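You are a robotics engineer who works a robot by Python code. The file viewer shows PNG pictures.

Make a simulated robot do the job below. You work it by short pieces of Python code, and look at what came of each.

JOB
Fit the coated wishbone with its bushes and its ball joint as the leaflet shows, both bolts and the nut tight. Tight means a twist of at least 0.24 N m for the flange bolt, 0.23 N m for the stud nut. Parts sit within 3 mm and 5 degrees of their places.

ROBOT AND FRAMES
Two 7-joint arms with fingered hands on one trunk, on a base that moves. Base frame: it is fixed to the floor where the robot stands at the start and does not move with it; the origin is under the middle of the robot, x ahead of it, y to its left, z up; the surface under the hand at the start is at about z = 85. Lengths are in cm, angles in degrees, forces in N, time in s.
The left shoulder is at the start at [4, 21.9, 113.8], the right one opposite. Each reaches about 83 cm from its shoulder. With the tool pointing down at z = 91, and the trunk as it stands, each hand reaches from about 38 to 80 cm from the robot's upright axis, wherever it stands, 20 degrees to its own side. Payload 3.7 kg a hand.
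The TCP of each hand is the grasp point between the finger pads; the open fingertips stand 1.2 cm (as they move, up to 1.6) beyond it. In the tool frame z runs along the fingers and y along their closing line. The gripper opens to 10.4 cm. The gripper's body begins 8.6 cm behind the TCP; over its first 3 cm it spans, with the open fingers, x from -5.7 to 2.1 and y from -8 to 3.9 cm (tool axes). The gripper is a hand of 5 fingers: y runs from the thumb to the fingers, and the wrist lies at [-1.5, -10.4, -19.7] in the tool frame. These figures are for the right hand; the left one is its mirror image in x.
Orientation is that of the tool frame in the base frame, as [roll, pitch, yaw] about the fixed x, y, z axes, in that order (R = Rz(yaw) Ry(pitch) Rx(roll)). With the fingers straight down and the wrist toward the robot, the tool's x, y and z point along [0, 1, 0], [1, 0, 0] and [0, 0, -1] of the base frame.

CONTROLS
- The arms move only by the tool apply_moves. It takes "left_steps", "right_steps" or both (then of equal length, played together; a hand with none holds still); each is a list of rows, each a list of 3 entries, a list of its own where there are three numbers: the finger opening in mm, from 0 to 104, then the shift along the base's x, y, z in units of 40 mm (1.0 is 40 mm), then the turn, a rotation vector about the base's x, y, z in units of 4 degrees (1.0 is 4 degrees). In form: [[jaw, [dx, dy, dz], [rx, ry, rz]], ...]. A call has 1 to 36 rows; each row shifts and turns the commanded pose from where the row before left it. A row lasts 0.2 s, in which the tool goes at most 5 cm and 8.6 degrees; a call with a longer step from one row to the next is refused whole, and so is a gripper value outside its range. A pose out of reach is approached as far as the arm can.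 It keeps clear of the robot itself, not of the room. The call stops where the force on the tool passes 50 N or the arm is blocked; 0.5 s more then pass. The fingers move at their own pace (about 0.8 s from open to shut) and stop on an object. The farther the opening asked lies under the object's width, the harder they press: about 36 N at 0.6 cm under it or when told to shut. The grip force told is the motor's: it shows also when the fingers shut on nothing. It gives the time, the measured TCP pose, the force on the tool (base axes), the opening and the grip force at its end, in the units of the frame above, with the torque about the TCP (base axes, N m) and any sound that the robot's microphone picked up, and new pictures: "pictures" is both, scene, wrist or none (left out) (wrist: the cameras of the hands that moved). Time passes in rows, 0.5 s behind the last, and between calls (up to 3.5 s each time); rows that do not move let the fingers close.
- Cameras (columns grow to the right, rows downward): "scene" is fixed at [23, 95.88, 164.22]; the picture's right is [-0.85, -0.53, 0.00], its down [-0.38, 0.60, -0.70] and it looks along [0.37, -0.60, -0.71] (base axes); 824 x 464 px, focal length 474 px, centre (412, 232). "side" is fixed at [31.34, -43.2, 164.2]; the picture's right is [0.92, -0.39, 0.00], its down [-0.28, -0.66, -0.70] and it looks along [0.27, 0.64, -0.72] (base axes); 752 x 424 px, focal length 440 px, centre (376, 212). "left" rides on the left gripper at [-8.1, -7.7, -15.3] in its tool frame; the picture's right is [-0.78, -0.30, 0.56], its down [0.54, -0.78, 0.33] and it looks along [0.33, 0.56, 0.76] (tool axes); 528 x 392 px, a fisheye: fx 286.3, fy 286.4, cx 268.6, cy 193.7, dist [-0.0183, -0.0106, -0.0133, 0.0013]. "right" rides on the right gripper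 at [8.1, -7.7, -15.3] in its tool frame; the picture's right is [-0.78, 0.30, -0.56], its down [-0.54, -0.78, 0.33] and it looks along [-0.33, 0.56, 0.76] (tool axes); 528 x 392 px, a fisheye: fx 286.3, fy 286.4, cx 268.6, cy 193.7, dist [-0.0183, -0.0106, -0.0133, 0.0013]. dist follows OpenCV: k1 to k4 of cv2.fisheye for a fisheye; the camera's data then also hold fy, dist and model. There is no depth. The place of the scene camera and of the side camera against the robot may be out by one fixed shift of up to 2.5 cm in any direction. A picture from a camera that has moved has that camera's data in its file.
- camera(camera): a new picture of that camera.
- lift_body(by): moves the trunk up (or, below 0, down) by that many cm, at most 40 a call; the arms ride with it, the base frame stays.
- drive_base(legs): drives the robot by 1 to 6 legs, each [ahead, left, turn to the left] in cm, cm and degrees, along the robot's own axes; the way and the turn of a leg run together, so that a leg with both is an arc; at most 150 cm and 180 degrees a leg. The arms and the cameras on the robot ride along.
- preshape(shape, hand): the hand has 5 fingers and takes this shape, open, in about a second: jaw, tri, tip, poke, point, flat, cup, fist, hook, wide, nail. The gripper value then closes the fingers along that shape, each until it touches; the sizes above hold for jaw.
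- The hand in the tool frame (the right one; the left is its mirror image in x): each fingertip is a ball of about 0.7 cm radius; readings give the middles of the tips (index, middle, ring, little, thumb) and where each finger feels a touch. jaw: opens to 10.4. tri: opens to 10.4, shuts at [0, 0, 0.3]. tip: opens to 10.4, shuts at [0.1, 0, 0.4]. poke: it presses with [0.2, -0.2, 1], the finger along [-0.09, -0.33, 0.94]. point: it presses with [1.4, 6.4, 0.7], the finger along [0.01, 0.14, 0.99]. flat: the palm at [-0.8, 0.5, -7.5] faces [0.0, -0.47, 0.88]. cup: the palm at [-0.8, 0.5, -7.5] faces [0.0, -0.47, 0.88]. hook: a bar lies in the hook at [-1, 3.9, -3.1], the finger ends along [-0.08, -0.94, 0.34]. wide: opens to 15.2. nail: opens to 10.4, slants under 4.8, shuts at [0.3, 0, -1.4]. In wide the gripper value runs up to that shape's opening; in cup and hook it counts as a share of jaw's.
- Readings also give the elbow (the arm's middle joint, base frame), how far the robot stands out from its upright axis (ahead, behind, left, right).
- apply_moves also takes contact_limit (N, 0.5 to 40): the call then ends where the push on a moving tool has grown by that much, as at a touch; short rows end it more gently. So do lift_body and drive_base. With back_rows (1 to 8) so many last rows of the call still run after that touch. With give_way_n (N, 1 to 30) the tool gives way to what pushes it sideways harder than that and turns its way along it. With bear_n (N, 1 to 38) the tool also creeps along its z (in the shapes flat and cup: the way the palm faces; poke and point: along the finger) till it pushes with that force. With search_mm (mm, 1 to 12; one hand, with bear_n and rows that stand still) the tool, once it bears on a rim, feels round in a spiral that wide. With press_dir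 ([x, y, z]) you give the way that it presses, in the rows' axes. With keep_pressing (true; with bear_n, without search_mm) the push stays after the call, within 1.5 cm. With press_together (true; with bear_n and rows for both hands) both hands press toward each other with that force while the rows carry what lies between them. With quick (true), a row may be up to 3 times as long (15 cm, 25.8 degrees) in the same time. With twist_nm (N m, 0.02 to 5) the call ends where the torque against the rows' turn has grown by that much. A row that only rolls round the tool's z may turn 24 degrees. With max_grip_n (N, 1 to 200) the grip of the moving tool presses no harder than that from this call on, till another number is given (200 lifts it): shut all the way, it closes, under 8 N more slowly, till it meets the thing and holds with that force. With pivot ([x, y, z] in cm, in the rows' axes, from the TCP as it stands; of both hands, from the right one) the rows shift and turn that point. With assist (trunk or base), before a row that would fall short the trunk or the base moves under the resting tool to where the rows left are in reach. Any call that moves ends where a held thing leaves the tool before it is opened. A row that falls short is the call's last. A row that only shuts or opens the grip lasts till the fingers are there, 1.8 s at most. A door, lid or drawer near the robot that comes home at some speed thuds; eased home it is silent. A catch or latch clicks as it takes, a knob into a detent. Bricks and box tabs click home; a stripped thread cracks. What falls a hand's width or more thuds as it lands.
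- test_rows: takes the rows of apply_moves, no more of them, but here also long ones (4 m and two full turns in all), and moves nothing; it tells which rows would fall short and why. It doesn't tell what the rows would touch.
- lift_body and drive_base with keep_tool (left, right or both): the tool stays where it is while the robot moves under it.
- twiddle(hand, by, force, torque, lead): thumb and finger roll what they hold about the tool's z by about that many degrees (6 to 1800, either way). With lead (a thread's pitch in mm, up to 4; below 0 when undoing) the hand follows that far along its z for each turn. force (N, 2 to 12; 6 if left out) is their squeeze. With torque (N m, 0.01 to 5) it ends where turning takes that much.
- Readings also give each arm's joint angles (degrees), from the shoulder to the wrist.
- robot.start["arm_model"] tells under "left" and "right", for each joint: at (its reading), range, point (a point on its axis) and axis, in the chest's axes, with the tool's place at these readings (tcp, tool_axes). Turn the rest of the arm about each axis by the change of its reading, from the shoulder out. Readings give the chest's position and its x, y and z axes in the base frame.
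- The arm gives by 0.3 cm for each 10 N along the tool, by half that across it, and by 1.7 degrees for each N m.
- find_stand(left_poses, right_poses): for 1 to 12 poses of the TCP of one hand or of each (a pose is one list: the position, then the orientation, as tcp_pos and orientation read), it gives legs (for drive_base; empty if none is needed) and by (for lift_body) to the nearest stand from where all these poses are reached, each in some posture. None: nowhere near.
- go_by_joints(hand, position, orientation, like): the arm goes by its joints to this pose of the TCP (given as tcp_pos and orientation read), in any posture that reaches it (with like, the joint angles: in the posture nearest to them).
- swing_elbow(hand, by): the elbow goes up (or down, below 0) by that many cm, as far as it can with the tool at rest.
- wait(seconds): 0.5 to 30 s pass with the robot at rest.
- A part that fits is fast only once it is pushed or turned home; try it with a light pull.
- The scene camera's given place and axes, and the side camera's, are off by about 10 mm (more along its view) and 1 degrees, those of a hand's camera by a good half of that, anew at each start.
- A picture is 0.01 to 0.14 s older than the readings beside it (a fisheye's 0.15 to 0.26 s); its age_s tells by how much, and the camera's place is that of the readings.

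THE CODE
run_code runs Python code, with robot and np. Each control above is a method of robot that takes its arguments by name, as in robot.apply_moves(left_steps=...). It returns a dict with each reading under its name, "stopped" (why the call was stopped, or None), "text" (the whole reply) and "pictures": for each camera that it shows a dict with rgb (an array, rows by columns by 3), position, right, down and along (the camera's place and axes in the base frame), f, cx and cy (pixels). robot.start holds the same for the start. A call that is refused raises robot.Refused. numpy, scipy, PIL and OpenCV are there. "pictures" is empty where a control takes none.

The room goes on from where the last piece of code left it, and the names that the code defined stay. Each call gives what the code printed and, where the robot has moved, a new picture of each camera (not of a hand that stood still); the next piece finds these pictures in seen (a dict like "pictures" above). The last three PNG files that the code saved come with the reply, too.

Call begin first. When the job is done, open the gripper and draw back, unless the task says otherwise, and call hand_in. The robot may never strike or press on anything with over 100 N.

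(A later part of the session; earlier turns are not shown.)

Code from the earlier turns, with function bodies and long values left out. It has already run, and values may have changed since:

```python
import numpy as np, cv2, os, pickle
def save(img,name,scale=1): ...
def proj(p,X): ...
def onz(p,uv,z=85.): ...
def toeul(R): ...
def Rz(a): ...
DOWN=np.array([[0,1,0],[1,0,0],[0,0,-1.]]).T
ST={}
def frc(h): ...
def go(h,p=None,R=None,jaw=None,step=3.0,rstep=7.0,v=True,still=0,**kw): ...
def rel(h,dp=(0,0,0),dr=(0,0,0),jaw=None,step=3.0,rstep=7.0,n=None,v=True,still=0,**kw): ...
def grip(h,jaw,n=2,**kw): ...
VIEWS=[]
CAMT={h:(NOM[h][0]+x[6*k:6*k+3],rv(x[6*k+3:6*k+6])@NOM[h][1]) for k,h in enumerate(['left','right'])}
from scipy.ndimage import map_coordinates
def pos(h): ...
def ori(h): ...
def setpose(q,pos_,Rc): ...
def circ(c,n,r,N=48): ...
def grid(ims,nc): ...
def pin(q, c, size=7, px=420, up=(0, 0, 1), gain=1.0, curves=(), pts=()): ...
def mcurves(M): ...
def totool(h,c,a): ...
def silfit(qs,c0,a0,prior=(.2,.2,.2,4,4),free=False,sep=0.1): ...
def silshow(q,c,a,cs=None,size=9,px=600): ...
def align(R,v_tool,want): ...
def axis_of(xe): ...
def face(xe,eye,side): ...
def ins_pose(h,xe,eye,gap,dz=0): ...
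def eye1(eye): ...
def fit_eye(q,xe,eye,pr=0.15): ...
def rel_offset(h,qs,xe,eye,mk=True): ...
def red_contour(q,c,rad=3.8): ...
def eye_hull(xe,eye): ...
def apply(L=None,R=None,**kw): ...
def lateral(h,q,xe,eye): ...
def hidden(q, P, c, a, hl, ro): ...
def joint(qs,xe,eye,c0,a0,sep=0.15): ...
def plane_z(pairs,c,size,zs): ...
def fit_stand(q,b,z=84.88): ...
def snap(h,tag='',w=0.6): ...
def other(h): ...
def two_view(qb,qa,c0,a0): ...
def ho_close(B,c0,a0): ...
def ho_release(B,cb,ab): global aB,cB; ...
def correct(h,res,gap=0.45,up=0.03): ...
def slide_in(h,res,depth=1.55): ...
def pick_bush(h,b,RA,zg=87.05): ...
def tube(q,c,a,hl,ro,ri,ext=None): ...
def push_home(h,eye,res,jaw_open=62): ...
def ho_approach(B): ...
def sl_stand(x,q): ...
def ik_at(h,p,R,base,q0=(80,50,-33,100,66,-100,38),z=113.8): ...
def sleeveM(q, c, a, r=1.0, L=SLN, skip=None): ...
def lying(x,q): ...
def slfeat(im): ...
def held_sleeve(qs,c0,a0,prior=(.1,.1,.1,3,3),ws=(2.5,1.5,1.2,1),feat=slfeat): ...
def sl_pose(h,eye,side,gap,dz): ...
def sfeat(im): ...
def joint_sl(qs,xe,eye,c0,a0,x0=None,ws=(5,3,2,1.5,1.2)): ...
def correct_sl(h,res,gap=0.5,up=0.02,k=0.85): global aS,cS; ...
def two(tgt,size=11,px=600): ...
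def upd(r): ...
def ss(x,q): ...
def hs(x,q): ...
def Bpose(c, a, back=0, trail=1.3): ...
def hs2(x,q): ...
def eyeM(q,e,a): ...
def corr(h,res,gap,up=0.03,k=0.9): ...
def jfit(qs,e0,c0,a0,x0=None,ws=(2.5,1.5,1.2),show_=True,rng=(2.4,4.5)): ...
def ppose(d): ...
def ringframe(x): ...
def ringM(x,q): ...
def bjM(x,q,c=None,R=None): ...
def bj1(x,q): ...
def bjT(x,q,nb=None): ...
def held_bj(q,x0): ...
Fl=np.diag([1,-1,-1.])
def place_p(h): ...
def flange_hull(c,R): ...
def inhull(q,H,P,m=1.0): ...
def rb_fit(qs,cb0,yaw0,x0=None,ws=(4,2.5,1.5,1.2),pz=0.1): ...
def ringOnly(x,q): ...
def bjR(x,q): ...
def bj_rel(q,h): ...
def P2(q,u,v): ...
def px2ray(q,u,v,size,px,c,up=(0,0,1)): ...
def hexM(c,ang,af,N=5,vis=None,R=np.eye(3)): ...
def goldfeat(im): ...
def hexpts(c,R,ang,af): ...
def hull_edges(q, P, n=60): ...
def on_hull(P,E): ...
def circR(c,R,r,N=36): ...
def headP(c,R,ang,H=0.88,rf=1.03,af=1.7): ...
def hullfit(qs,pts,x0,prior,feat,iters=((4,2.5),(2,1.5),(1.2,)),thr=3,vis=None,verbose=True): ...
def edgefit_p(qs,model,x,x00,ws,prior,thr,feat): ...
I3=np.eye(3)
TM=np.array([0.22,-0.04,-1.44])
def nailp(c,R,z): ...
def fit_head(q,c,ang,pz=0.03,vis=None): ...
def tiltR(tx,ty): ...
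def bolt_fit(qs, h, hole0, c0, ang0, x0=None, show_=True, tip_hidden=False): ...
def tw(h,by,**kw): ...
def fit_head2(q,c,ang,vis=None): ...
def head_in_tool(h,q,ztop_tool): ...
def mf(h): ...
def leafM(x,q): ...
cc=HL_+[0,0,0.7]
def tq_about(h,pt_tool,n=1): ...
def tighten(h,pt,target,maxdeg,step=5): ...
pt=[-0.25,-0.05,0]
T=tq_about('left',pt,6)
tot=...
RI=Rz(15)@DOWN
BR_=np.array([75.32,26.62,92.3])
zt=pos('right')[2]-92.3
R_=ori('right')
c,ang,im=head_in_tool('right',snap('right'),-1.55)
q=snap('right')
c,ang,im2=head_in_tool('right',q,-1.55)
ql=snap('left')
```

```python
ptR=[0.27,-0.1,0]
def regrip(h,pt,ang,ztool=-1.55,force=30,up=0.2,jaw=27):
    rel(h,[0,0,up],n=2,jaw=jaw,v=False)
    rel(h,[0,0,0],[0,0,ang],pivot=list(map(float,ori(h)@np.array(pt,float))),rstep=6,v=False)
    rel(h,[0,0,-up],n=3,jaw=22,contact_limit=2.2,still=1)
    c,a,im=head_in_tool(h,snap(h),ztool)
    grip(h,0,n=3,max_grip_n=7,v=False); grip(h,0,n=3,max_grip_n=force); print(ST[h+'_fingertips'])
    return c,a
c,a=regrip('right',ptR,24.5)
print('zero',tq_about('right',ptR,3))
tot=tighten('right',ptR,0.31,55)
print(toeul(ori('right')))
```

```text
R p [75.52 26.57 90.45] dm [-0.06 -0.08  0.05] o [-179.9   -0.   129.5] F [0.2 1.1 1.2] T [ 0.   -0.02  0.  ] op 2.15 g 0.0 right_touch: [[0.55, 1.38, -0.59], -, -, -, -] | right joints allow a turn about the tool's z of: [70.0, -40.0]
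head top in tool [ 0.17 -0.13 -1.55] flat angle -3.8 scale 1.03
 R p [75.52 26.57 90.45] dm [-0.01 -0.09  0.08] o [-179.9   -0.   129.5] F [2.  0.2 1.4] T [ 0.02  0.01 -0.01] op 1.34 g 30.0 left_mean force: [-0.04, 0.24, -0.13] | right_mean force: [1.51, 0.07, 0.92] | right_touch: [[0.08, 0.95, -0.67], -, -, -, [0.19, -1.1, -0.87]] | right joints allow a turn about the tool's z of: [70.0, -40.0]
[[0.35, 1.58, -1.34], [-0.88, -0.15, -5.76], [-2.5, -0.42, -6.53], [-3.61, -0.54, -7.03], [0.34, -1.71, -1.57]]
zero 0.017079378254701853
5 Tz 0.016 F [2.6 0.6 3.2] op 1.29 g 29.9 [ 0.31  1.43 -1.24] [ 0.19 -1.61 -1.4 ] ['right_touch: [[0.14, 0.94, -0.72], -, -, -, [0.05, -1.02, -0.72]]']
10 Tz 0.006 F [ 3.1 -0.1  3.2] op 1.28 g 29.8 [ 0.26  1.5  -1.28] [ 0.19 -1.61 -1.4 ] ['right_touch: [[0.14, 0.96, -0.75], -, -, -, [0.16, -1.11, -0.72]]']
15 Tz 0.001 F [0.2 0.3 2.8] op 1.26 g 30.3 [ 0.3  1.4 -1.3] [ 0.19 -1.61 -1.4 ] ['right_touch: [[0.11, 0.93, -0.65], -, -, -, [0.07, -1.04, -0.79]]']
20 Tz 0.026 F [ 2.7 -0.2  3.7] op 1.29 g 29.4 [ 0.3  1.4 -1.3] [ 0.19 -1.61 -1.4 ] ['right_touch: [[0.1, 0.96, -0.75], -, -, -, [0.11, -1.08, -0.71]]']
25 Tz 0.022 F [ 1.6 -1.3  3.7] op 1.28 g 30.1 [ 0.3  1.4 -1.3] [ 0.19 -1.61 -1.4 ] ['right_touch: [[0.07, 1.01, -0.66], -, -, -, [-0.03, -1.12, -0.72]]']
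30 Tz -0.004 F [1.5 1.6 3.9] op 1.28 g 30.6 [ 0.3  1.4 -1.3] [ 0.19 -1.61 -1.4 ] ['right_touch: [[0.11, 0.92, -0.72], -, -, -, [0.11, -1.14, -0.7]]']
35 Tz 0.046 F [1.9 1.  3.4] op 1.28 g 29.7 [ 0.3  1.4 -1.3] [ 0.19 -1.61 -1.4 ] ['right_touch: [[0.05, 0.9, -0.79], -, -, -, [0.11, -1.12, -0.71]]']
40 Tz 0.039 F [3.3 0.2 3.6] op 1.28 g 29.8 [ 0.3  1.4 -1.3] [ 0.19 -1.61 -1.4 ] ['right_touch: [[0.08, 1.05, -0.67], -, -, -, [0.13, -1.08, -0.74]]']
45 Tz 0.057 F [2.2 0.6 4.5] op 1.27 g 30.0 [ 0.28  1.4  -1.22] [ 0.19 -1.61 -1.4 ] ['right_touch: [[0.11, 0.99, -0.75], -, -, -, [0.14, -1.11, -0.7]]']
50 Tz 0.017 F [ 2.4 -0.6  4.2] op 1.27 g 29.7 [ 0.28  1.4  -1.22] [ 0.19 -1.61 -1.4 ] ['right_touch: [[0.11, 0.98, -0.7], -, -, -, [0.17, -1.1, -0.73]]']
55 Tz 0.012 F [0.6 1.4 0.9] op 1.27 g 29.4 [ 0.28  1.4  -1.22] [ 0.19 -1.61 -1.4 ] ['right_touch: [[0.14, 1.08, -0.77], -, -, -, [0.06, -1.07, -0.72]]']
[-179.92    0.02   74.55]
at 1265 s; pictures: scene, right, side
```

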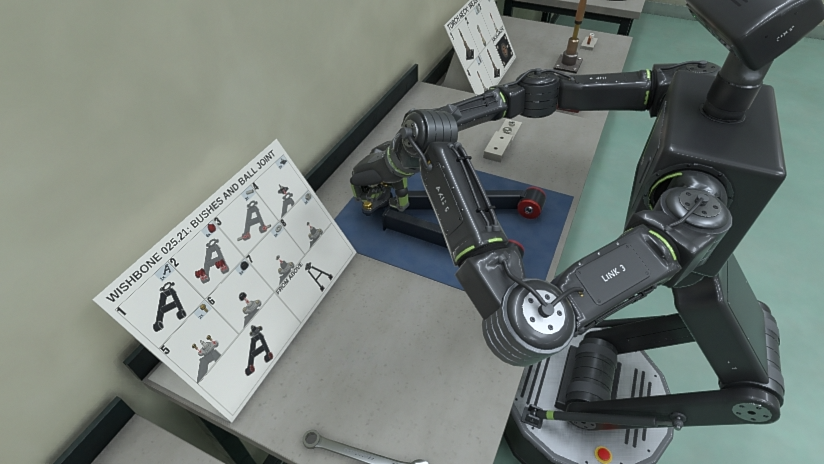

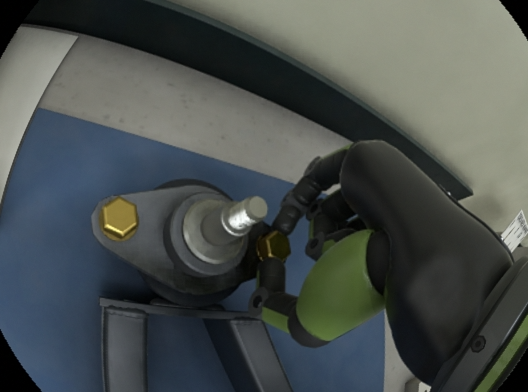

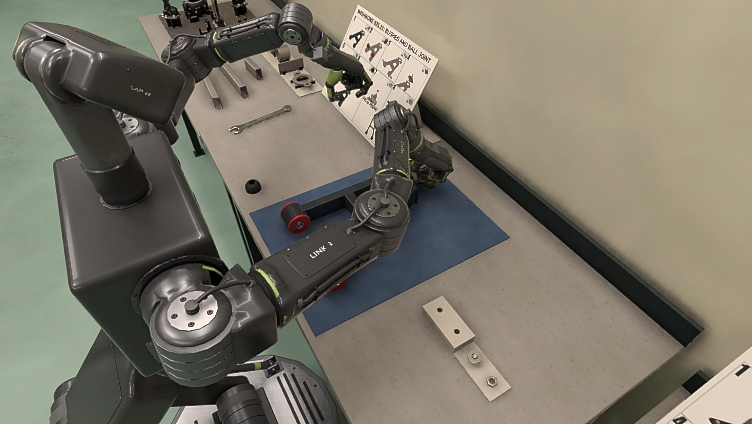

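```python
grip('right',27,n=3,v=False)
c,a,im=head_in_tool('right',snap('right'),-1.55)
yaw=toeul(ori('right'))[2]-90; tgt=yaw+a+60
if tgt>44: tgt-=60
print('yaw',yaw,'target',tgt)
rel('right',[0,0,0.12],n=1,v=False)
c,a=regrip('right',ptR,tgt-yaw,ztool=-1.45)
tot=tighten('right',ptR,0.31,min(60,5*int((tgt+21)/5)))
print(toeul(ori('right')))
```

```text
head top in tool [ 0.3  -0.13 -1.55] flat angle 1.7 scale 1.02
yaw -15.450002497067018 target -13.763200359042521
 R p [75.29 26.42 90.58] dm [-0.12 -0.07 -0.13] o [-179.9   -0.    76.3] F [ 0.4 -0.2 -0.3] T [ 0.    0.02 -0.01] op 2.34 g 0.1 right joints allow a turn about the tool's z of: [20.0, -100.0]
head top in tool [ 0.29 -0.04 -1.45] flat angle 2.6 scale 1.04
 R p [75.29 26.42 90.58] dm [ 0.05 -0.06 -0.08] o [-179.9   -0.    76.3] F [ 2.3 -0.8  2.7] T [ 0.   -0.07 -0.02] op 1.2 g 30.3 left_mean force: [-0.1, 0.05, 0.07] | right_mean force: [2.51, -0.6, 1.75] | right_touch: [[0.16, 0.91, -0.65], -, -, -, [-0.01, -0.93, -0.96]] | right joints allow a turn about the tool's z of: [20.0, -100.0]
[[0.36, 1.36, -1.31], [-0.88, -0.16, -5.8], [-2.52, -0.44, -6.46], [-3.66, -0.6, -6.98], [0.27, -1.5, -1.52]]
5 Tz 0.047 F [ 2.3 -1.   1.1] op 1.16 g 30.5 [ 0.36  1.36 -1.31] [ 0.12 -1.47 -1.47] ['right_touch: [[0.23, 0.92, -0.77], -, -, -, [0.06, -0.82, -1.06]]']
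[-179.92   -0.03   71.23]
at 1274 s; pictures: scene, right, side
```

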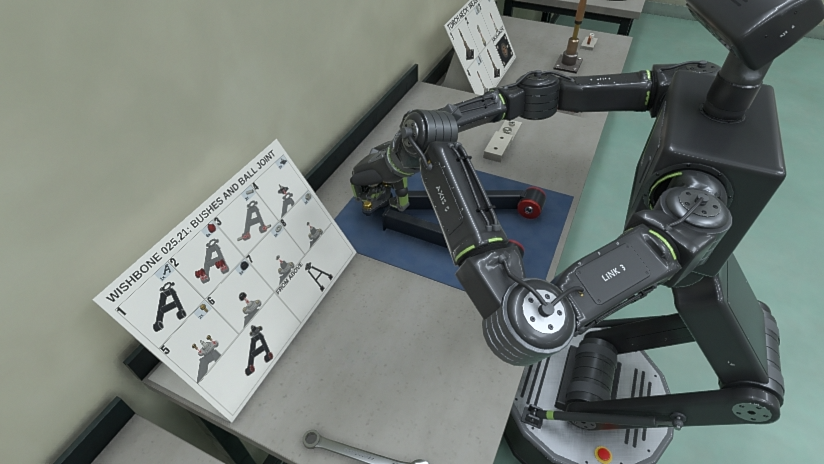

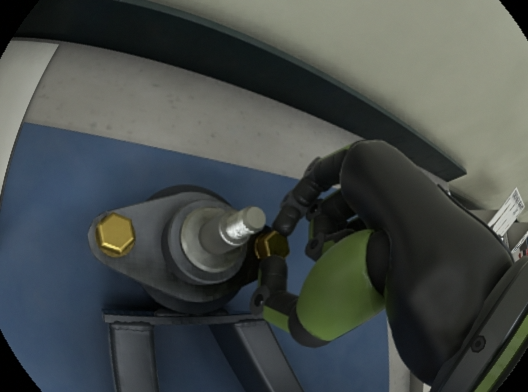

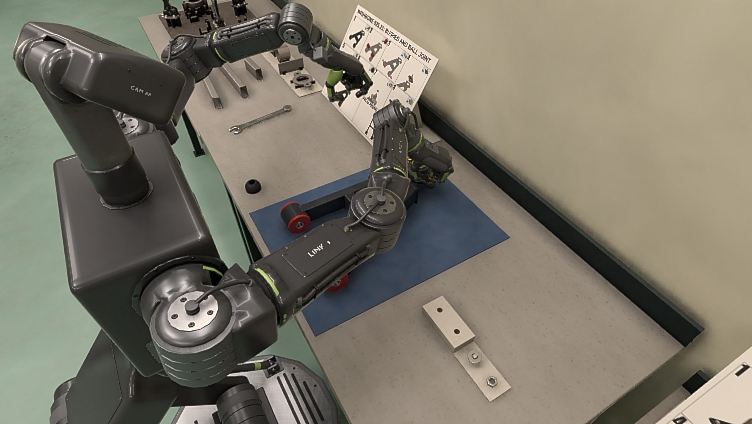

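```python
grip('right',27,n=3,v=False)
c,a=regrip('right',ptR,60,ztool=-1.5)
tot=tighten('right',ptR,0.31,60)
print(toeul(ori('right')))
```

```text
R p [75.53 26.56 90.59] dm [0.04 0.01 0.01] o [-179.9    0.   131.2] F [-0.7  0.6 -0.3] T [-0.01 -0.01  0.02] op 2.21 g 0.0 right joints allow a turn about the tool's z of: [70.0, -40.0]
head top in tool [ 0.2  -0.09 -1.5 ] flat angle 8.4 scale 1.04
 R p [75.53 26.56 90.59] dm [ 0.05 -0.11  0.01] o [-179.9    0.   131.2] F [3.3 1.  0.8] T [ 0.04 -0.07 -0.04] op 1.24 g 29.9 left_mean force: [0.07, -0.09, 0.06] | right_mean force: [2.61, 1.46, 0.35] | right_touch: [[0.32, 1.03, -0.71], -, -, -, [0.14, -0.9, -1.08]] | right joints allow a turn about the tool's z of: [70.0, -40.0]
[[0.3, 1.42, -1.36], [-0.78, -0.21, -5.78], [-2.52, -0.47, -6.49], [-3.68, -0.57, -6.96], [0.13, -1.48, -1.56]]
5 Tz -0.018 F [0.7 0.5 1. ] op 1.2 g 30.3 [ 0.3   1.42 -1.36] [ 0.13 -1.48 -1.56] ['right_touch: [[0.37, 0.94, -0.64], -, -, -, [0.18, -0.92, -1.15]]']
10 Tz 0.057 F [0.9 2.4 0.1] op 1.19 g 30.2 [ 0.3   1.42 -1.36] [ 0.13 -1.48 -1.56] ['right_touch: [[0.3, 0.88, -0.64], -, -, -, [0.3, -0.98, -1.1]]']
15 Tz -0.010 F [1.6 3.2 0.9] op 1.14 g 29.5 [ 0.28  1.46 -1.16] [ 0.13 -1.48 -1.56] ['right_touch: [[0.33, 0.87, -0.65], -, -, -, [0.34, -0.86, -1.13]]']
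20 Tz 0.051 F [2.7 2.5 0.2] op 1.15 g 30.1 [ 0.28  1.46 -1.16] [ 0.23 -1.4  -1.49] ['right_touch: [[0.35, 1.04, -0.68], -, -, -, [0.33, -0.93, -1.16]]']
25 Tz 0.034 F [3.6 3.2 0.5] op 1.15 g 30.0 [ 0.28  1.46 -1.16] [ 0.23 -1.4  -1.49] ['right_touch: [[0.22, 1.02, -0.58], -, -, -, [0.4, -0.89, -1.15]]']
30 Tz 0.045 F [ 3.9  3.8 -0.5] op 1.15 g 29.9 [ 0.28  1.46 -1.16] [ 0.23 -1.4  -1.49] ['right_touch: [[0.28, 1.01, -0.62], -, -, -, [0.31, -0.9, -1.14]]']
35 Tz 0.074 F [4.1 2.8 0.5] op 1.15 g 30.3 [ 0.28  1.46 -1.16] [ 0.23 -1.4  -1.49] ['right_touch: [[0.44, 0.97, -0.62], -, -, -, [0.38, -0.89, -1.09]]']
40 Tz 0.086 F [2.  0.8 0.4] op 1.14 g 30.3 [ 0.28  1.46 -1.16] [ 0.23 -1.4  -1.49] ['right_touch: [[0.43, 1.05, -0.63], -, -, -, [0.46, -0.99, -1.05]]']
45 Tz 0.123 F [1.  0.6 0.2] op 1.14 g 29.9 [ 0.28  1.46 -1.16] [ 0.23 -1.4  -1.49] ['right_touch: [[0.37, 0.97, -0.55], -, -, -, [0.51, -0.95, -1.05]]']
50 Tz 0.154 F [1.  1.4 1.4] op 1.14 g 30.2 [ 0.28  1.46 -1.16] [ 0.23 -1.4  -1.49] ['right_touch: [[0.32, 0.99, -0.55], -, -, -, [0.46, -0.95, -1.09]]']
55 Tz 0.160 F [3.3 1.2 1.5] op 1.14 g 30.3 [ 0.28  1.46 -1.16] [ 0.23 -1.4  -1.49] ['right_touch: [[0.27, 0.99, -0.59], -, -, -, [0.47, -1.03, -1.16]]']
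60 Tz 0.183 F [0.9 1.2 0.8] op 1.14 g 29.2 [ 0.28  1.46 -1.16] [ 0.23 -1.52 -1.5 ] ['right_touch: [[0.17, 0.84, -0.66], -, -, -, [0.47, -0.98, -0.98]]']
[179.85  -0.05  71.46]
at 1292 s; pictures: scene, side
```

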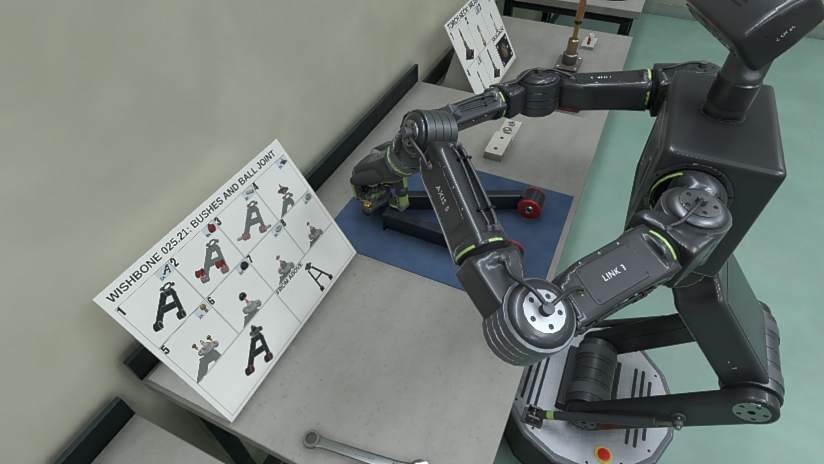

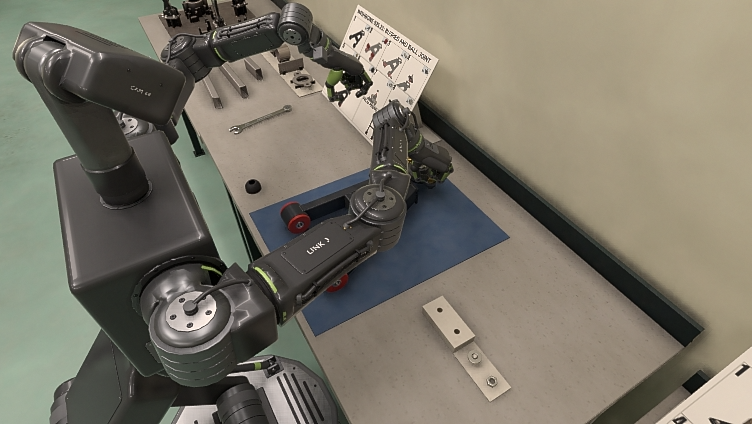

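```python
rel('right',[0,0,0],[0,0,3],n=1,pivot=list(map(float,ori('right')@np.array(ptR))),v=False)
grip('right',27,n=3,v=False)
c,a,im=head_in_tool('right',snap('right'),-1.45)
yaw=toeul(ori('right'))[2]-90; flats0=yaw+a+60; tgt=min(flats0,43); print('yaw',yaw,'flats',flats0,'target',tgt)
c,a=regrip('right',ptR,tgt-yaw,ztool=-1.45)
tot=tighten('right',ptR,0.32,55)
T=tq_about('right',ptR,6); print('held',T,toeul(ori('right')))
```

```text
head top in tool [ 0.31 -0.08 -1.45] flat angle 8.9 scale 1.02
yaw -15.568498200795474 flats 53.36313509558097 target 43
 R p [75.58 26.55 90.57] dm [ 0.04 -0.04 -0.  ] o [179.9  -0.  132.9] F [0.5 0.3 0.1] T [0.03 0.02 0.  ] op 2.14 g 0.1 right joints allow a turn about the tool's z of: [70.0, -40.0]
head top in tool [ 0.23 -0.14 -1.45] flat angle 10.1 scale 1.03
 R p [75.58 26.55 90.57] dm [0.04 0.04 0.09] o [179.9  -0.  132.9] F [1.5 0.5 1.8] T [ 0.06 -0.02  0.09] op 1.17 g 29.9 left_mean force: [0.21, -0.05, 0.15] | right_mean force: [2.32, 0.3, 1.47] | right_touch: [[-0.02, 0.74, -0.8], -, -, -, [0.43, -0.98, -1.13]] | right joints allow a turn about the tool's z of: [70.0, -40.0]
[[0.3, 1.3, -1.26], [-0.83, -0.33, -5.75], [-2.44, -0.35, -6.5], [-3.55, -0.6, -7.11], [0.22, -1.41, -1.5]]
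5 Tz 0.156 F [2.1 1.2 3. ] op 1.13 g 30.3 [ 0.37  1.36 -1.27] [ 0.1  -1.42 -1.48] ['right_touch: [[0.0, 0.93, -0.84], -, -, -, [0.39, -1.03, -0.96]]']
10 Tz 0.178 F [1.  2.6 3.1] op 1.13 g 29.8 [ 0.37  1.36 -1.27] [ 0.1  -1.42 -1.48] ['right_touch: [[-0.02, 0.93, -0.78], -, -, -, [0.38, -1.03, -1.01]]']
15 Tz 0.181 F [3.2 2.1 3.3] op 1.12 g 29.9 [ 0.37  1.36 -1.27] [ 0.1  -1.42 -1.48] ['right_touch: [[-0.02, 0.95, -0.69], -, -, -, [0.36, -1.03, -0.8]]']
20 Tz 0.255 F [0.7 1.6 2.4] op 1.12 g 30.1 [ 0.37  1.36 -1.27] [ 0.08 -1.41 -1.47] ['right_touch: [[-0.02, 0.91, -0.71], -, -, -, [0.34, -1.02, -0.97]]']
25 Tz 0.256 F [0.8 2.5 2.2] op 1.12 g 30.2 [ 0.37  1.36 -1.27] [ 0.08 -1.41 -1.47] ['right_touch: [[0.16, 0.92, -0.76], -, -, -, [0.39, -1.03, -0.91]]']
30 Tz 0.229 F [1.9 2.7 2.3] op 1.13 g 29.5 [ 0.37  1.36 -1.27] [ 0.02 -1.46 -1.45] ['right_touch: [[0.21, 0.86, -0.76], -, -, -, [0.41, -1.02, -0.91]]']
35 Tz 0.124 F [-0.7 -3.4  3.6] op 1.09 g 30.1 [ 0.31  1.22 -1.3 ] [ 0.18 -1.48 -1.33] ['right_touch: [[0.67, 0.93, -0.67], -, -, -, [0.64, -1.05, -0.74]]']
40 Tz 0.020 F [-0.3 -8.3  4.5] op 1.01 g 30.3 [ 0.32  1.19 -1.35] [ 0.45 -1.53 -1.51] ['right_touch: [[0.7, 0.81, -0.73], -, -, -, [0.81, -1.03, -0.82]]']
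45 Tz 0.068 F [-2.  -7.5  4.9] op 1.02 g 30.2 [ 0.32  1.19 -1.35] [ 0.29 -1.46 -1.52] ['right_touch: [[0.72, 0.77, -0.77], -, -, -, [0.73, -0.97, -0.86]]']
50 Tz 0.085 F [-3.3 -8.9  4.5] op 0.99 g 30.1 [ 0.32  1.19 -1.35] [ 0.25 -1.52 -1.57] ['right_touch: [[0.61, 0.78, -0.63], -, -, -, [0.56, -1.03, -0.78]]']
55 Tz 0.118 F [-3.2 -6.7  3.9] op 0.99 g 30.1 [ 0.27  1.15 -1.3 ] [ 0.15 -1.47 -1.53] ['right_touch: [[0.62, 0.73, -0.85], -, -, -, [0.46, -1.05, -0.8]]']
held 0.09822770481217463 [179.92  -0.02  78.  ]
at 1313 s; pictures: scene, right, side
```

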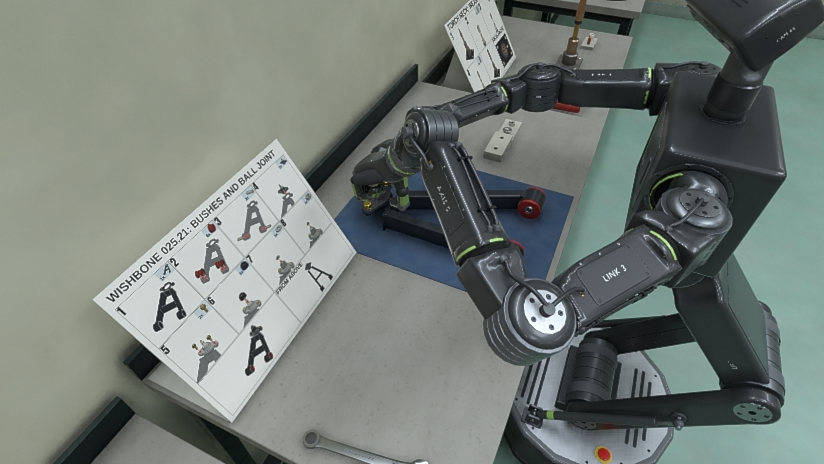

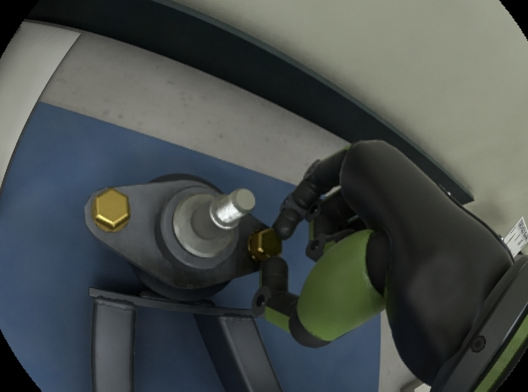

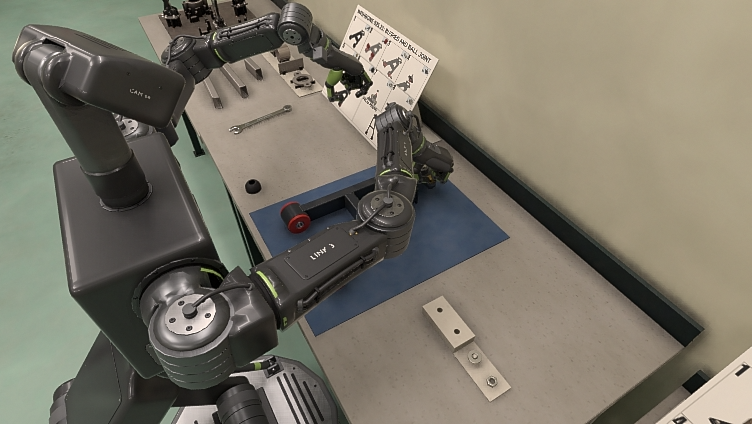

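```python
grip('right',28,n=3)
q=snap('right'); c,a,im=head_in_tool('right',q,-1.45)
yaw=toeul(ori('right'))[2]-90; print('flats at',yaw+a,yaw+a+60)
ql=snap('left')
def shift_between(q1,q2,c,size=5):
    A=pin(q1,c,size,200)[20:].astype(np.float32).mean(2); B=pin(q2,c,size,200)[20:].astype(np.float32).mean(2)
    w=cv2.createHanningWindow(A.shape[::-1],cv2.CV_32F); s,resp=cv2.phaseCorrelate(A,B,w); return np.array(s)*size/200,resp
print('left bolt shift in the resting left view',shift_between(VIEWS[291],ql,[74.1,35.8,91.8]))
save(grid([im,pin(VIEWS[291],[72,35,91],12,500,gain=1.4),pin(ql,[72,35,91],12,500,gain=1.4)],3),'a.png')
```

```text
R p [75.3  25.8  90.67] dm [0. 0. 0.] o [-180.     0.    78.1] F [ 0.1 -0.9  0.1] T [ 0.04  0.01 -0.02] op 2.83 g 0.1 left_mean force: [0.09, -0.04, 0.02] | right_mean force: [-0.74, -0.46, 0.7] | right joints allow a turn about the tool's z of: [20.0, -100.0]
head top in tool [ 0.29  0.43 -1.45] flat angle -25.6 scale 1.0
flats at -37.45610526437362 22.54389473562638
left bolt shift in the resting left view (array([ 0., -0.]), 0.7763484149509006)
at 1316 s; pictures: scene, right, side, a.png
```

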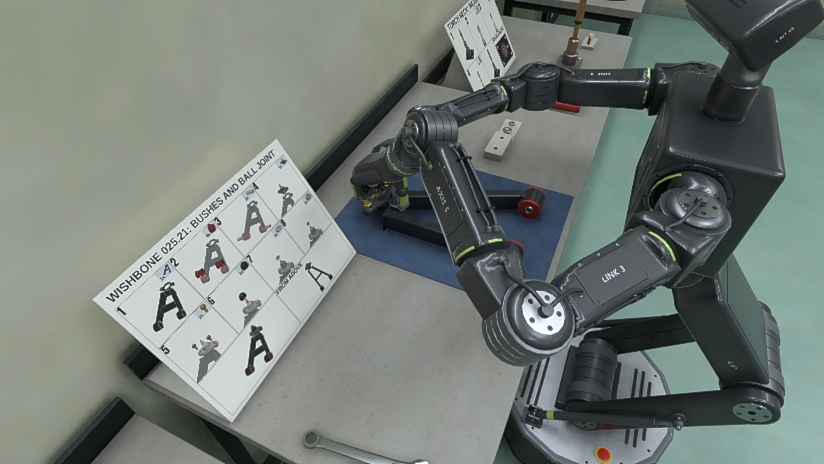

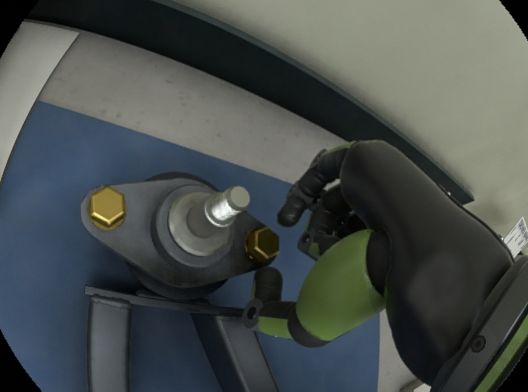

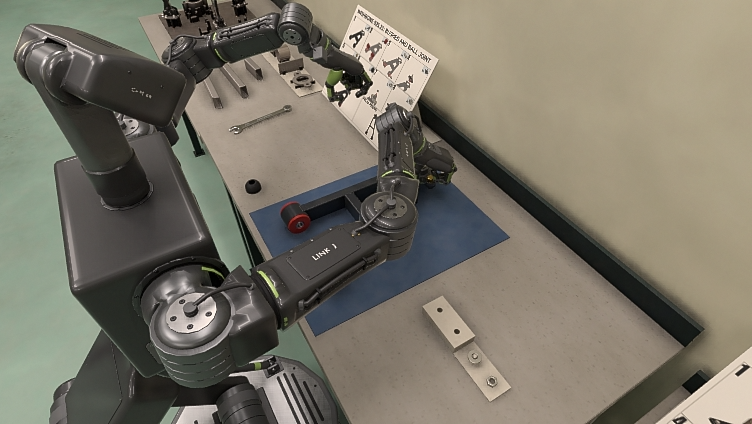

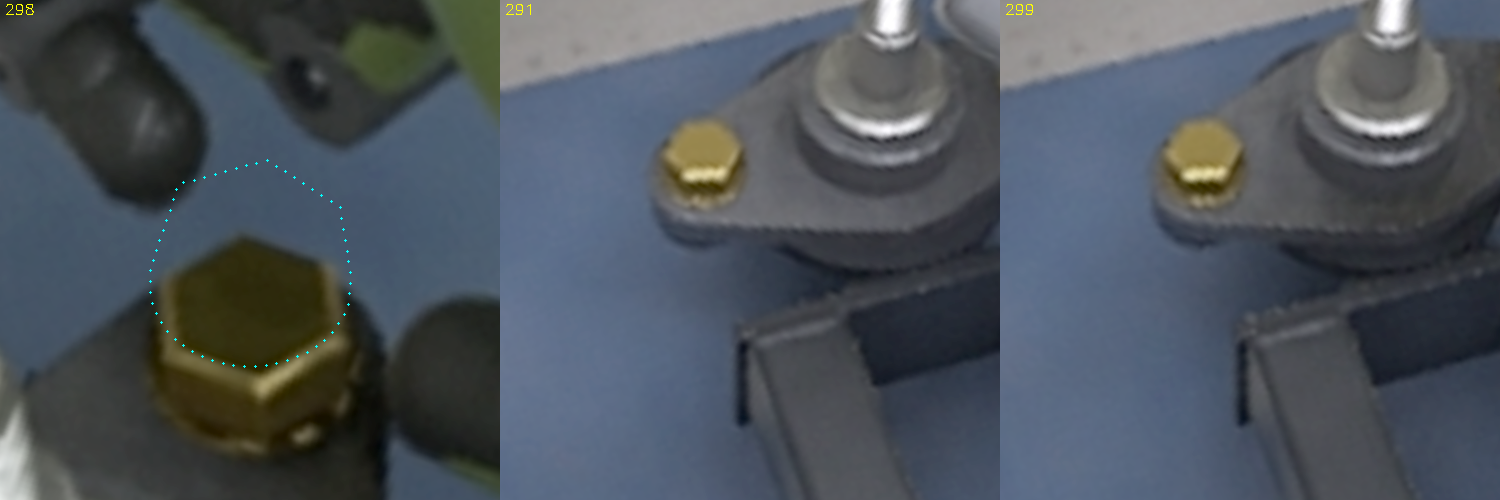

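```python
def head_in_tool(h,q,ztop_tool):
    qf=setpose(q,Fl@CAMT[h][0],Fl@CAMT[h][1]); tp=q['tips']@Fl.T
    TH=np.vstack([circ(tp[4],tp[4]-qf['position'],0.85),circ(tp[4]+[0,1.5,0],tp[4]-qf['position'],0.9)])
    G=goldfeat(q['rgb']); u0=proj(qf,[tp[[0,4],0].mean(),0.06,-ztop_tool-0.45])
    yy,xx_=np.mgrid[:G.shape[0],:G.shape[1]]; f=q['rgb'].astype(float)
    w=(G>45)&(f[...,0]>=f[...,1]*0.97)&((xx_-u0[0])**2+(yy-u0[1])**2<38**2)
    c0=onz(qf,(xx_[w].mean(),yy[w].mean()),-ztop_tool-0.45)[:2]
    best=None
    for a in (0,15,30,45):
        pts=lambda x,q: headP(np.array([x[0],x[1],-ztop_tool]),I3,x[2],0.95,1.03*x[3],1.65*x[3])
        x,m=hullfit([qf],pts,np.r_[c0,a,1.02],(.5,.5,20,0.05),goldfeat,vis=lambda q,P,x:~inhull(q,TH,P),verbose=False,iters=((4,2.5),(2,1.5),(1.2,)))
        P,T,v=m(x,qf)[0]; uv=proj(qf,P[v]); t=proj(qf,P[v]+0.01*T[v])-uv; t/=np.linalg.norm(t,axis=1)[:,None]; n=np.stack([t[:,1],-t[:,0]],1)
        f=lambda w: map_coordinates(G,[w[:,1],w[:,0]],order=1)
        sc=np.abs(f(uv+0.8*n)-f(uv-0.8*n)).mean()
        if best is None or sc>best[0]: best=(sc,x,m)
    sc,x,m=best; ang=(x[2]-90+30)%60-30; c=np.array([x[0],-x[1],ztop_tool])
    im=pin(qf,Fl@c-[0,0,.4],5,500,gain=1.3,curves=mcurves(m(x,qf)))
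    print('head top in tool',c,'flat angle',round(ang,1),'scale',x[3].round(2)); return c,ang,im
c,a,im=head_in_tool('right',q,-1.42); print('flats at',yaw+a,yaw+a+60)
R_=ori('right')
rel('right',[0,0,0.15],n=1,v=False); rel('right',R_@np.array([c[0]-0.27,c[1]+0.08,0]),n=2)
q=snap('right'); c,a,im2=head_in_tool('right',q,-1.27); yaw=toeul(ori('right'))[2]-90; print('flats at',yaw+a,yaw+a+60)
save(grid([im,im2],2),'a.png')
```

```text
head top in tool [ 0.99 -0.33 -1.42] flat angle -9.5 scale 1.02
flats at -21.40580468666188 38.59419531333812
 R p [75.18 26.9  90.72] dm [ 0.03  0.19 -0.01] o [-180.     0.    78.1] F [-0.4  0.9 -0.5] T [-0.02 -0.02  0.01] op 2.85 g 0.1 right joints allow a turn about the tool's z of: [20.0, -90.0]
head top in tool [-0.35  0.13 -1.27] flat angle -12.0 scale 1.04
flats at -23.861679667919645 36.138320332080355
at 1318 s; pictures: scene, right, side, a.png
```

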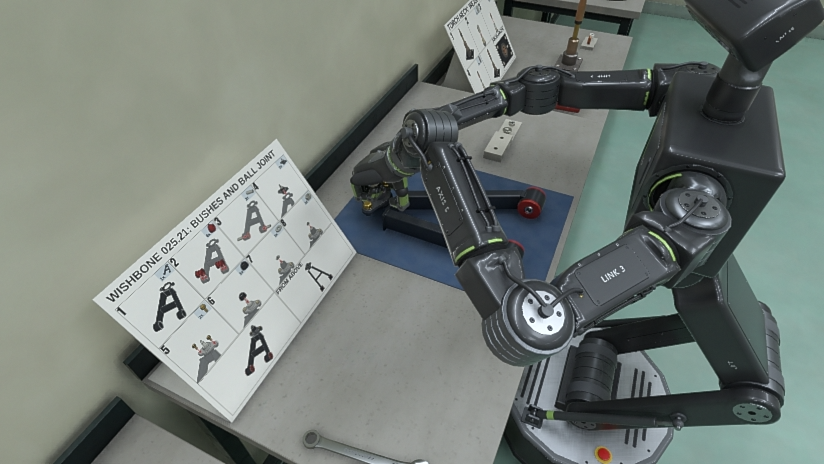

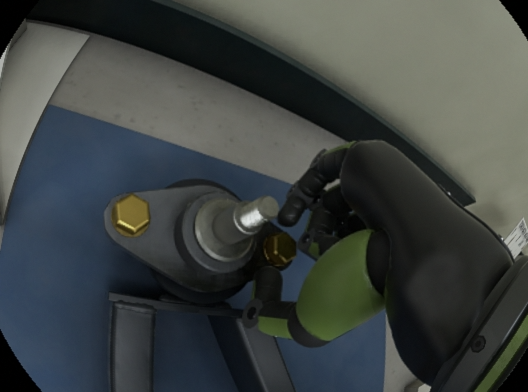

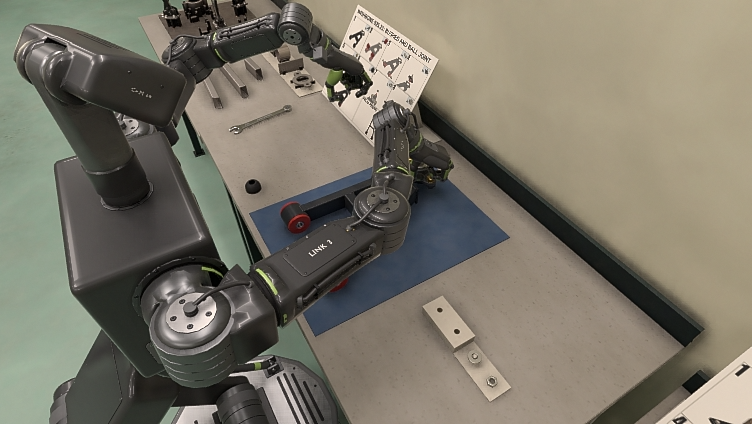

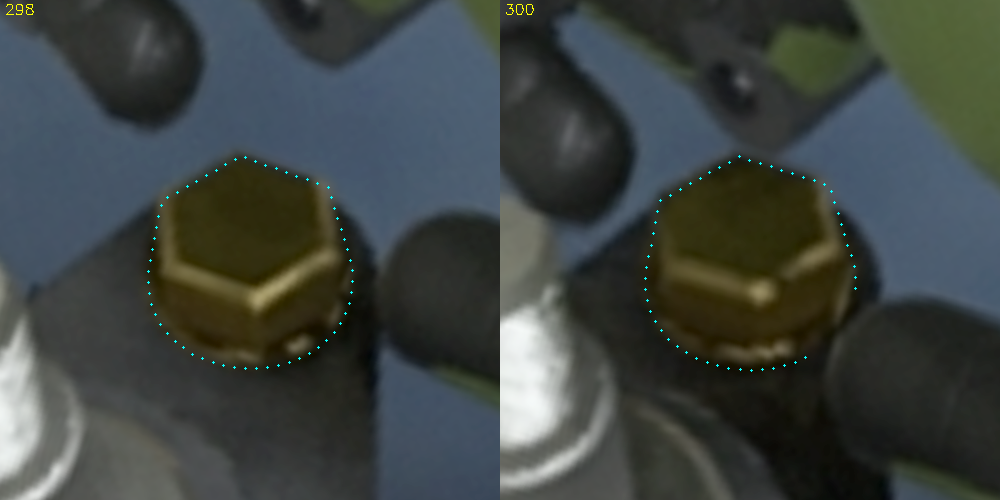

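```python
R_=ori('right')
rel('right',R_@np.array([c[0]-0.27,c[1]+0.08,0]),n=2,v=False)
q=snap('right'); c,a,im=head_in_tool('right',q,-1.3)
rel('right',[0,0,0],[0,0,41-yaw],pivot=list(map(float,ori('right')@np.array([c[0],c[1],0]))),rstep=6,v=False)
q=snap('right'); c,a,im=head_in_tool('right',q,-1.3)
rel('right',ori('right')@np.array([c[0]-0.25,c[1]+0.09,0])+[0,0,90.62-pos('right')[2]],n=3,jaw=22,contact_limit=2.2,still=1)
q=snap('right'); c,a,im=head_in_tool('right',q,-1.42); f_before=toeul(ori('right'))[2]-90+a
grip('right',0,n=3,max_grip_n=7); grip('right',0,n=3,max_grip_n=36); print(ST['right_fingertips'], f_before)
```

```text
head top in tool [ 0.28 -0.1  -1.3 ] flat angle -10.8 scale 1.03
head top in tool [ 0.1  -0.13 -1.3 ] flat angle -1.8 scale 1.04
 R p [75.55 26.32 90.61] dm [-0.01 -0.08 -0.02] o [-180.    -0.1  131. ] F [-0.4  0.4  0. ] T [ 0.   -0.04  0.  ] op 2.25 g 0.1 right joints allow a turn about the tool's z of: [70.0, -40.0]
head top in tool [ 0.27 -0.06 -1.42] flat angle -4.4 scale 1.04
 R p [75.55 26.32 90.61] dm [ 0.04 -0.05  0.02] o [-180.    -0.1  131. ] F [ 1.7  0.8 -0.3] T [0.   0.03 0.  ] op 1.27 g 6.7 left_mean force: [-0.1, -0.24, -0.1] | right_mean force: [1.05, 0.49, 0.55] | right_touch: [[0.13, 0.84, -1.09], -, -, -, [0.16, -0.9, -1.28]] | right joints allow a turn about the tool's z of: [70.0, -40.0]
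 R p [75.55 26.32 90.61] dm [0.04 0.01 0.05] o [-180.    -0.1  131. ] F [1.5 0.9 2.1] T [-0.04 -0.01  0.  ] op 1.07 g 36.2 left_mean force: [-0.09, 0.19, -0.38] | right_mean force: [1.75, 0.89, 1.06] | right_touch: [[-0.01, 0.91, -0.76], -, -, -, [0.08, -0.86, -0.86]] | right joints allow a turn about the tool's z of: [70.0, -40.0]
[[0.3, 1.29, -1.28], [-0.86, -0.3, -5.78], [-2.53, -0.43, -6.51], [-3.65, -0.58, -6.94], [0.28, -1.44, -1.47]] 36.59743634890506
at 1327 s; pictures: scene, right, side
```

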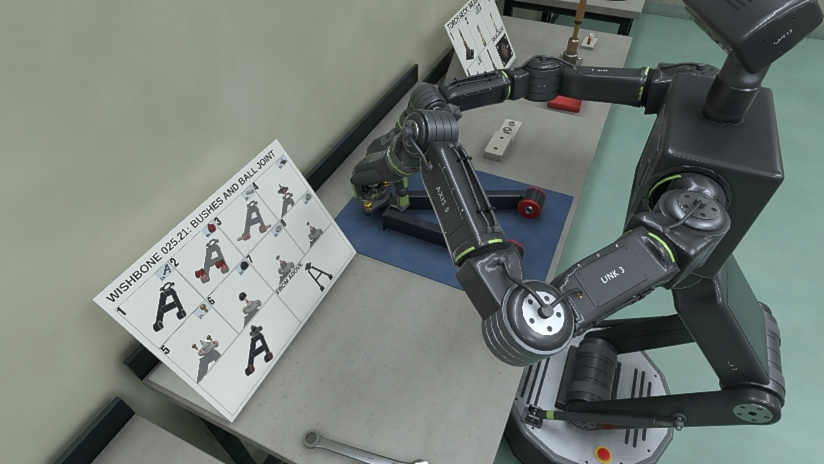

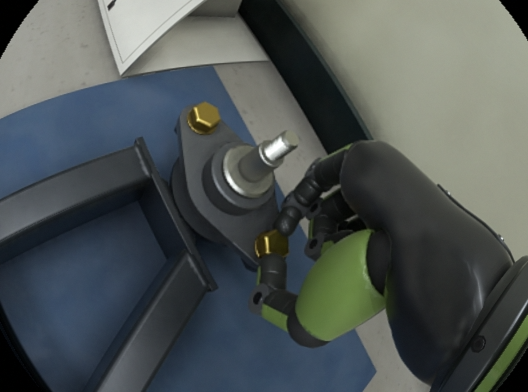

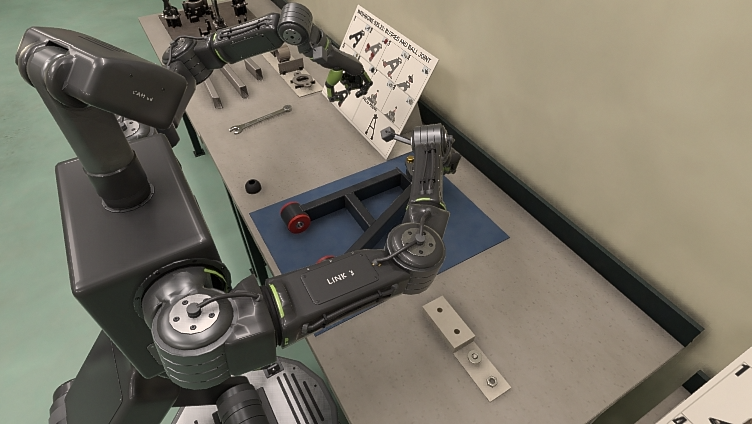

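```python
def tighten(h,pt,target,maxdeg,step=4):
    tot=0; peak=0
    while tot<maxdeg:
        r=rel(h,[0,0,0],[0,0,-step],n=2,pivot=list(map(float,ori(h)@np.asarray(pt,float))),v=False); tot+=step
        T=tq_about(h,pt,1)
        if T>0.22: T=(T+tq_about(h,pt,3)*3)/4
        print(tot,'Tz %.3f'%T,'F',frc(h),'op',ST[h+'_opening'],'g',ST[h+'_grip_force'],[l for l in r['text'].split('\n') if l.startswith(('heard',h+'_touch','stopped'))])
        if r['stopped'] or T>=target or ST[h+'_opening']<0.6 or 'heard' in r['text'] or T<peak-0.08 or np.linalg.norm(frc(h)[:2])>6.5: break
        peak=max(peak,T)
    return tot
ptR=[0.25,-0.06,0]
tot=tighten('right',ptR,0.33,40)
print('held',tq_about('right',ptR,6))
```

```text
4 Tz 0.029 F [3.  1.9 1.9] op 1.03 g 36.0 ['right_touch: [[-0.17, 0.76, -0.81], -, -, -, [-0.05, -0.93, -1.02]]']
8 Tz 0.098 F [1.3 3.1 1.1] op 1.0 g 35.7 ['right_touch: [[-0.12, 0.83, -0.76], -, -, -, [-0.14, -0.93, -1.0]]']
12 Tz 0.188 F [1.5 2.7 0.9] op 1.0 g 35.4 ['right_touch: [[-0.06, 0.92, -0.71], -, -, -, [0.19, -0.91, -1.1]]']
16 Tz 0.271 F [1.9 1.9 0.6] op 1.0 g 36.4 ['right_touch: [[-0.17, 0.83, -0.67], -, -, -, [0.34, -0.88, -1.04]]']
20 Tz 0.298 F [1.8 1.2 1.2] op 1.0 g 35.8 ['right_touch: [[0.03, 0.92, -0.62], -, -, -, [0.23, -0.96, -0.92]]']
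24 Tz 0.349 F [1.6 2.8 0.6] op 1.0 g 36.1 ['right_touch: [[0.02, 0.92, -0.67], -, -, -, [0.34, -0.93, -1.17]]']
held 0.32166389646125865
at 1337 s; pictures: scene, right, side
```

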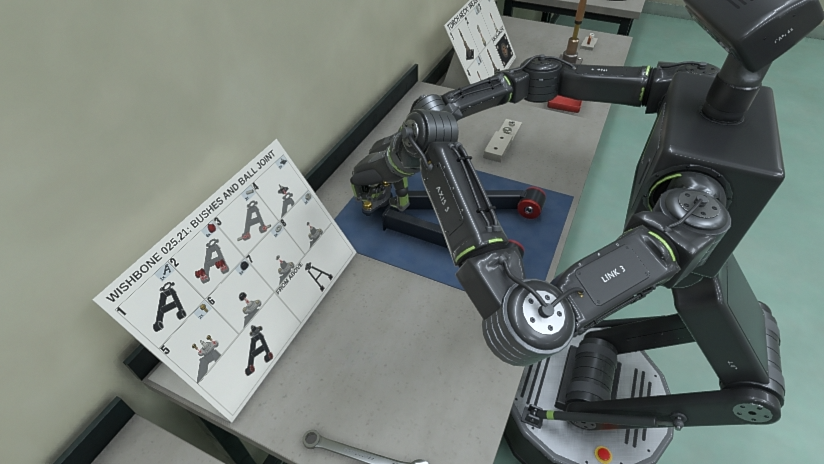

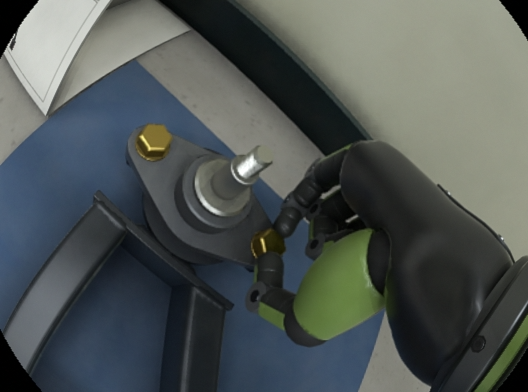

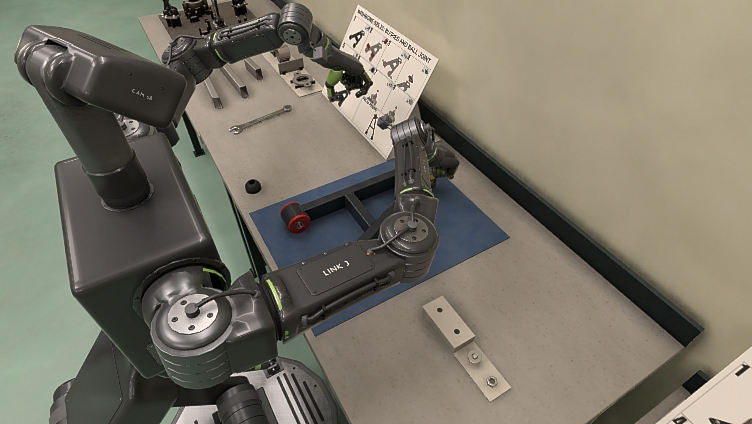

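```python
rel('right',[0,0,0],[0,0,5],n=2,pivot=list(map(float,ori('right')@np.array(ptR))),v=False)
grip('right',28,n=3); print('zero',tq_about('right',ptR,5))
q=snap('right'); c,a,im=head_in_tool('right',q,-1.42); print('flats now',toeul(ori('right'))[2]-90+a,'before',f_before)
rel('right',[0,0,8],step=1.5,v=False)
go('right',[64,10,104],Rz(0)@DOWN)
ql=snap('left'); save(grid([im,pin(ql,[74.7,31.3,92],14,500,gain=1.4)],2),'a.png')
```

```text
R p [75.5  26.36 90.68] dm [ 0.19 -0.19  0.03] o [180.   -0.  112.1] F [ 0.6 -0.6  0. ] T [-0.03  0.    0.  ] op 2.89 g 0.1 left_mean force: [-0.1, -0.06, 0.15] | right_mean force: [0.32, 0.59, 0.31] | right joints allow a turn about the tool's z of: [50.0, -60.0]
zero 0.0018559479405914083
head top in tool [ 0.64 -0.16 -1.42] flat angle 4.1 scale 1.03
flats now 26.1865517551808 before 36.59743634890506
 R p [ 64.02  10.01 104.01] dm [0.1  0.04 0.04] o [-180.    -0.    89.9] F [ 1.3 -0.1  0. ] T [-0.01 -0.03 -0.02] op 2.89 g 0.1 right joints allow a turn about the tool's z of: [130.0, -190.0]
at 1347 s; pictures: scene, right, side, a.png
```

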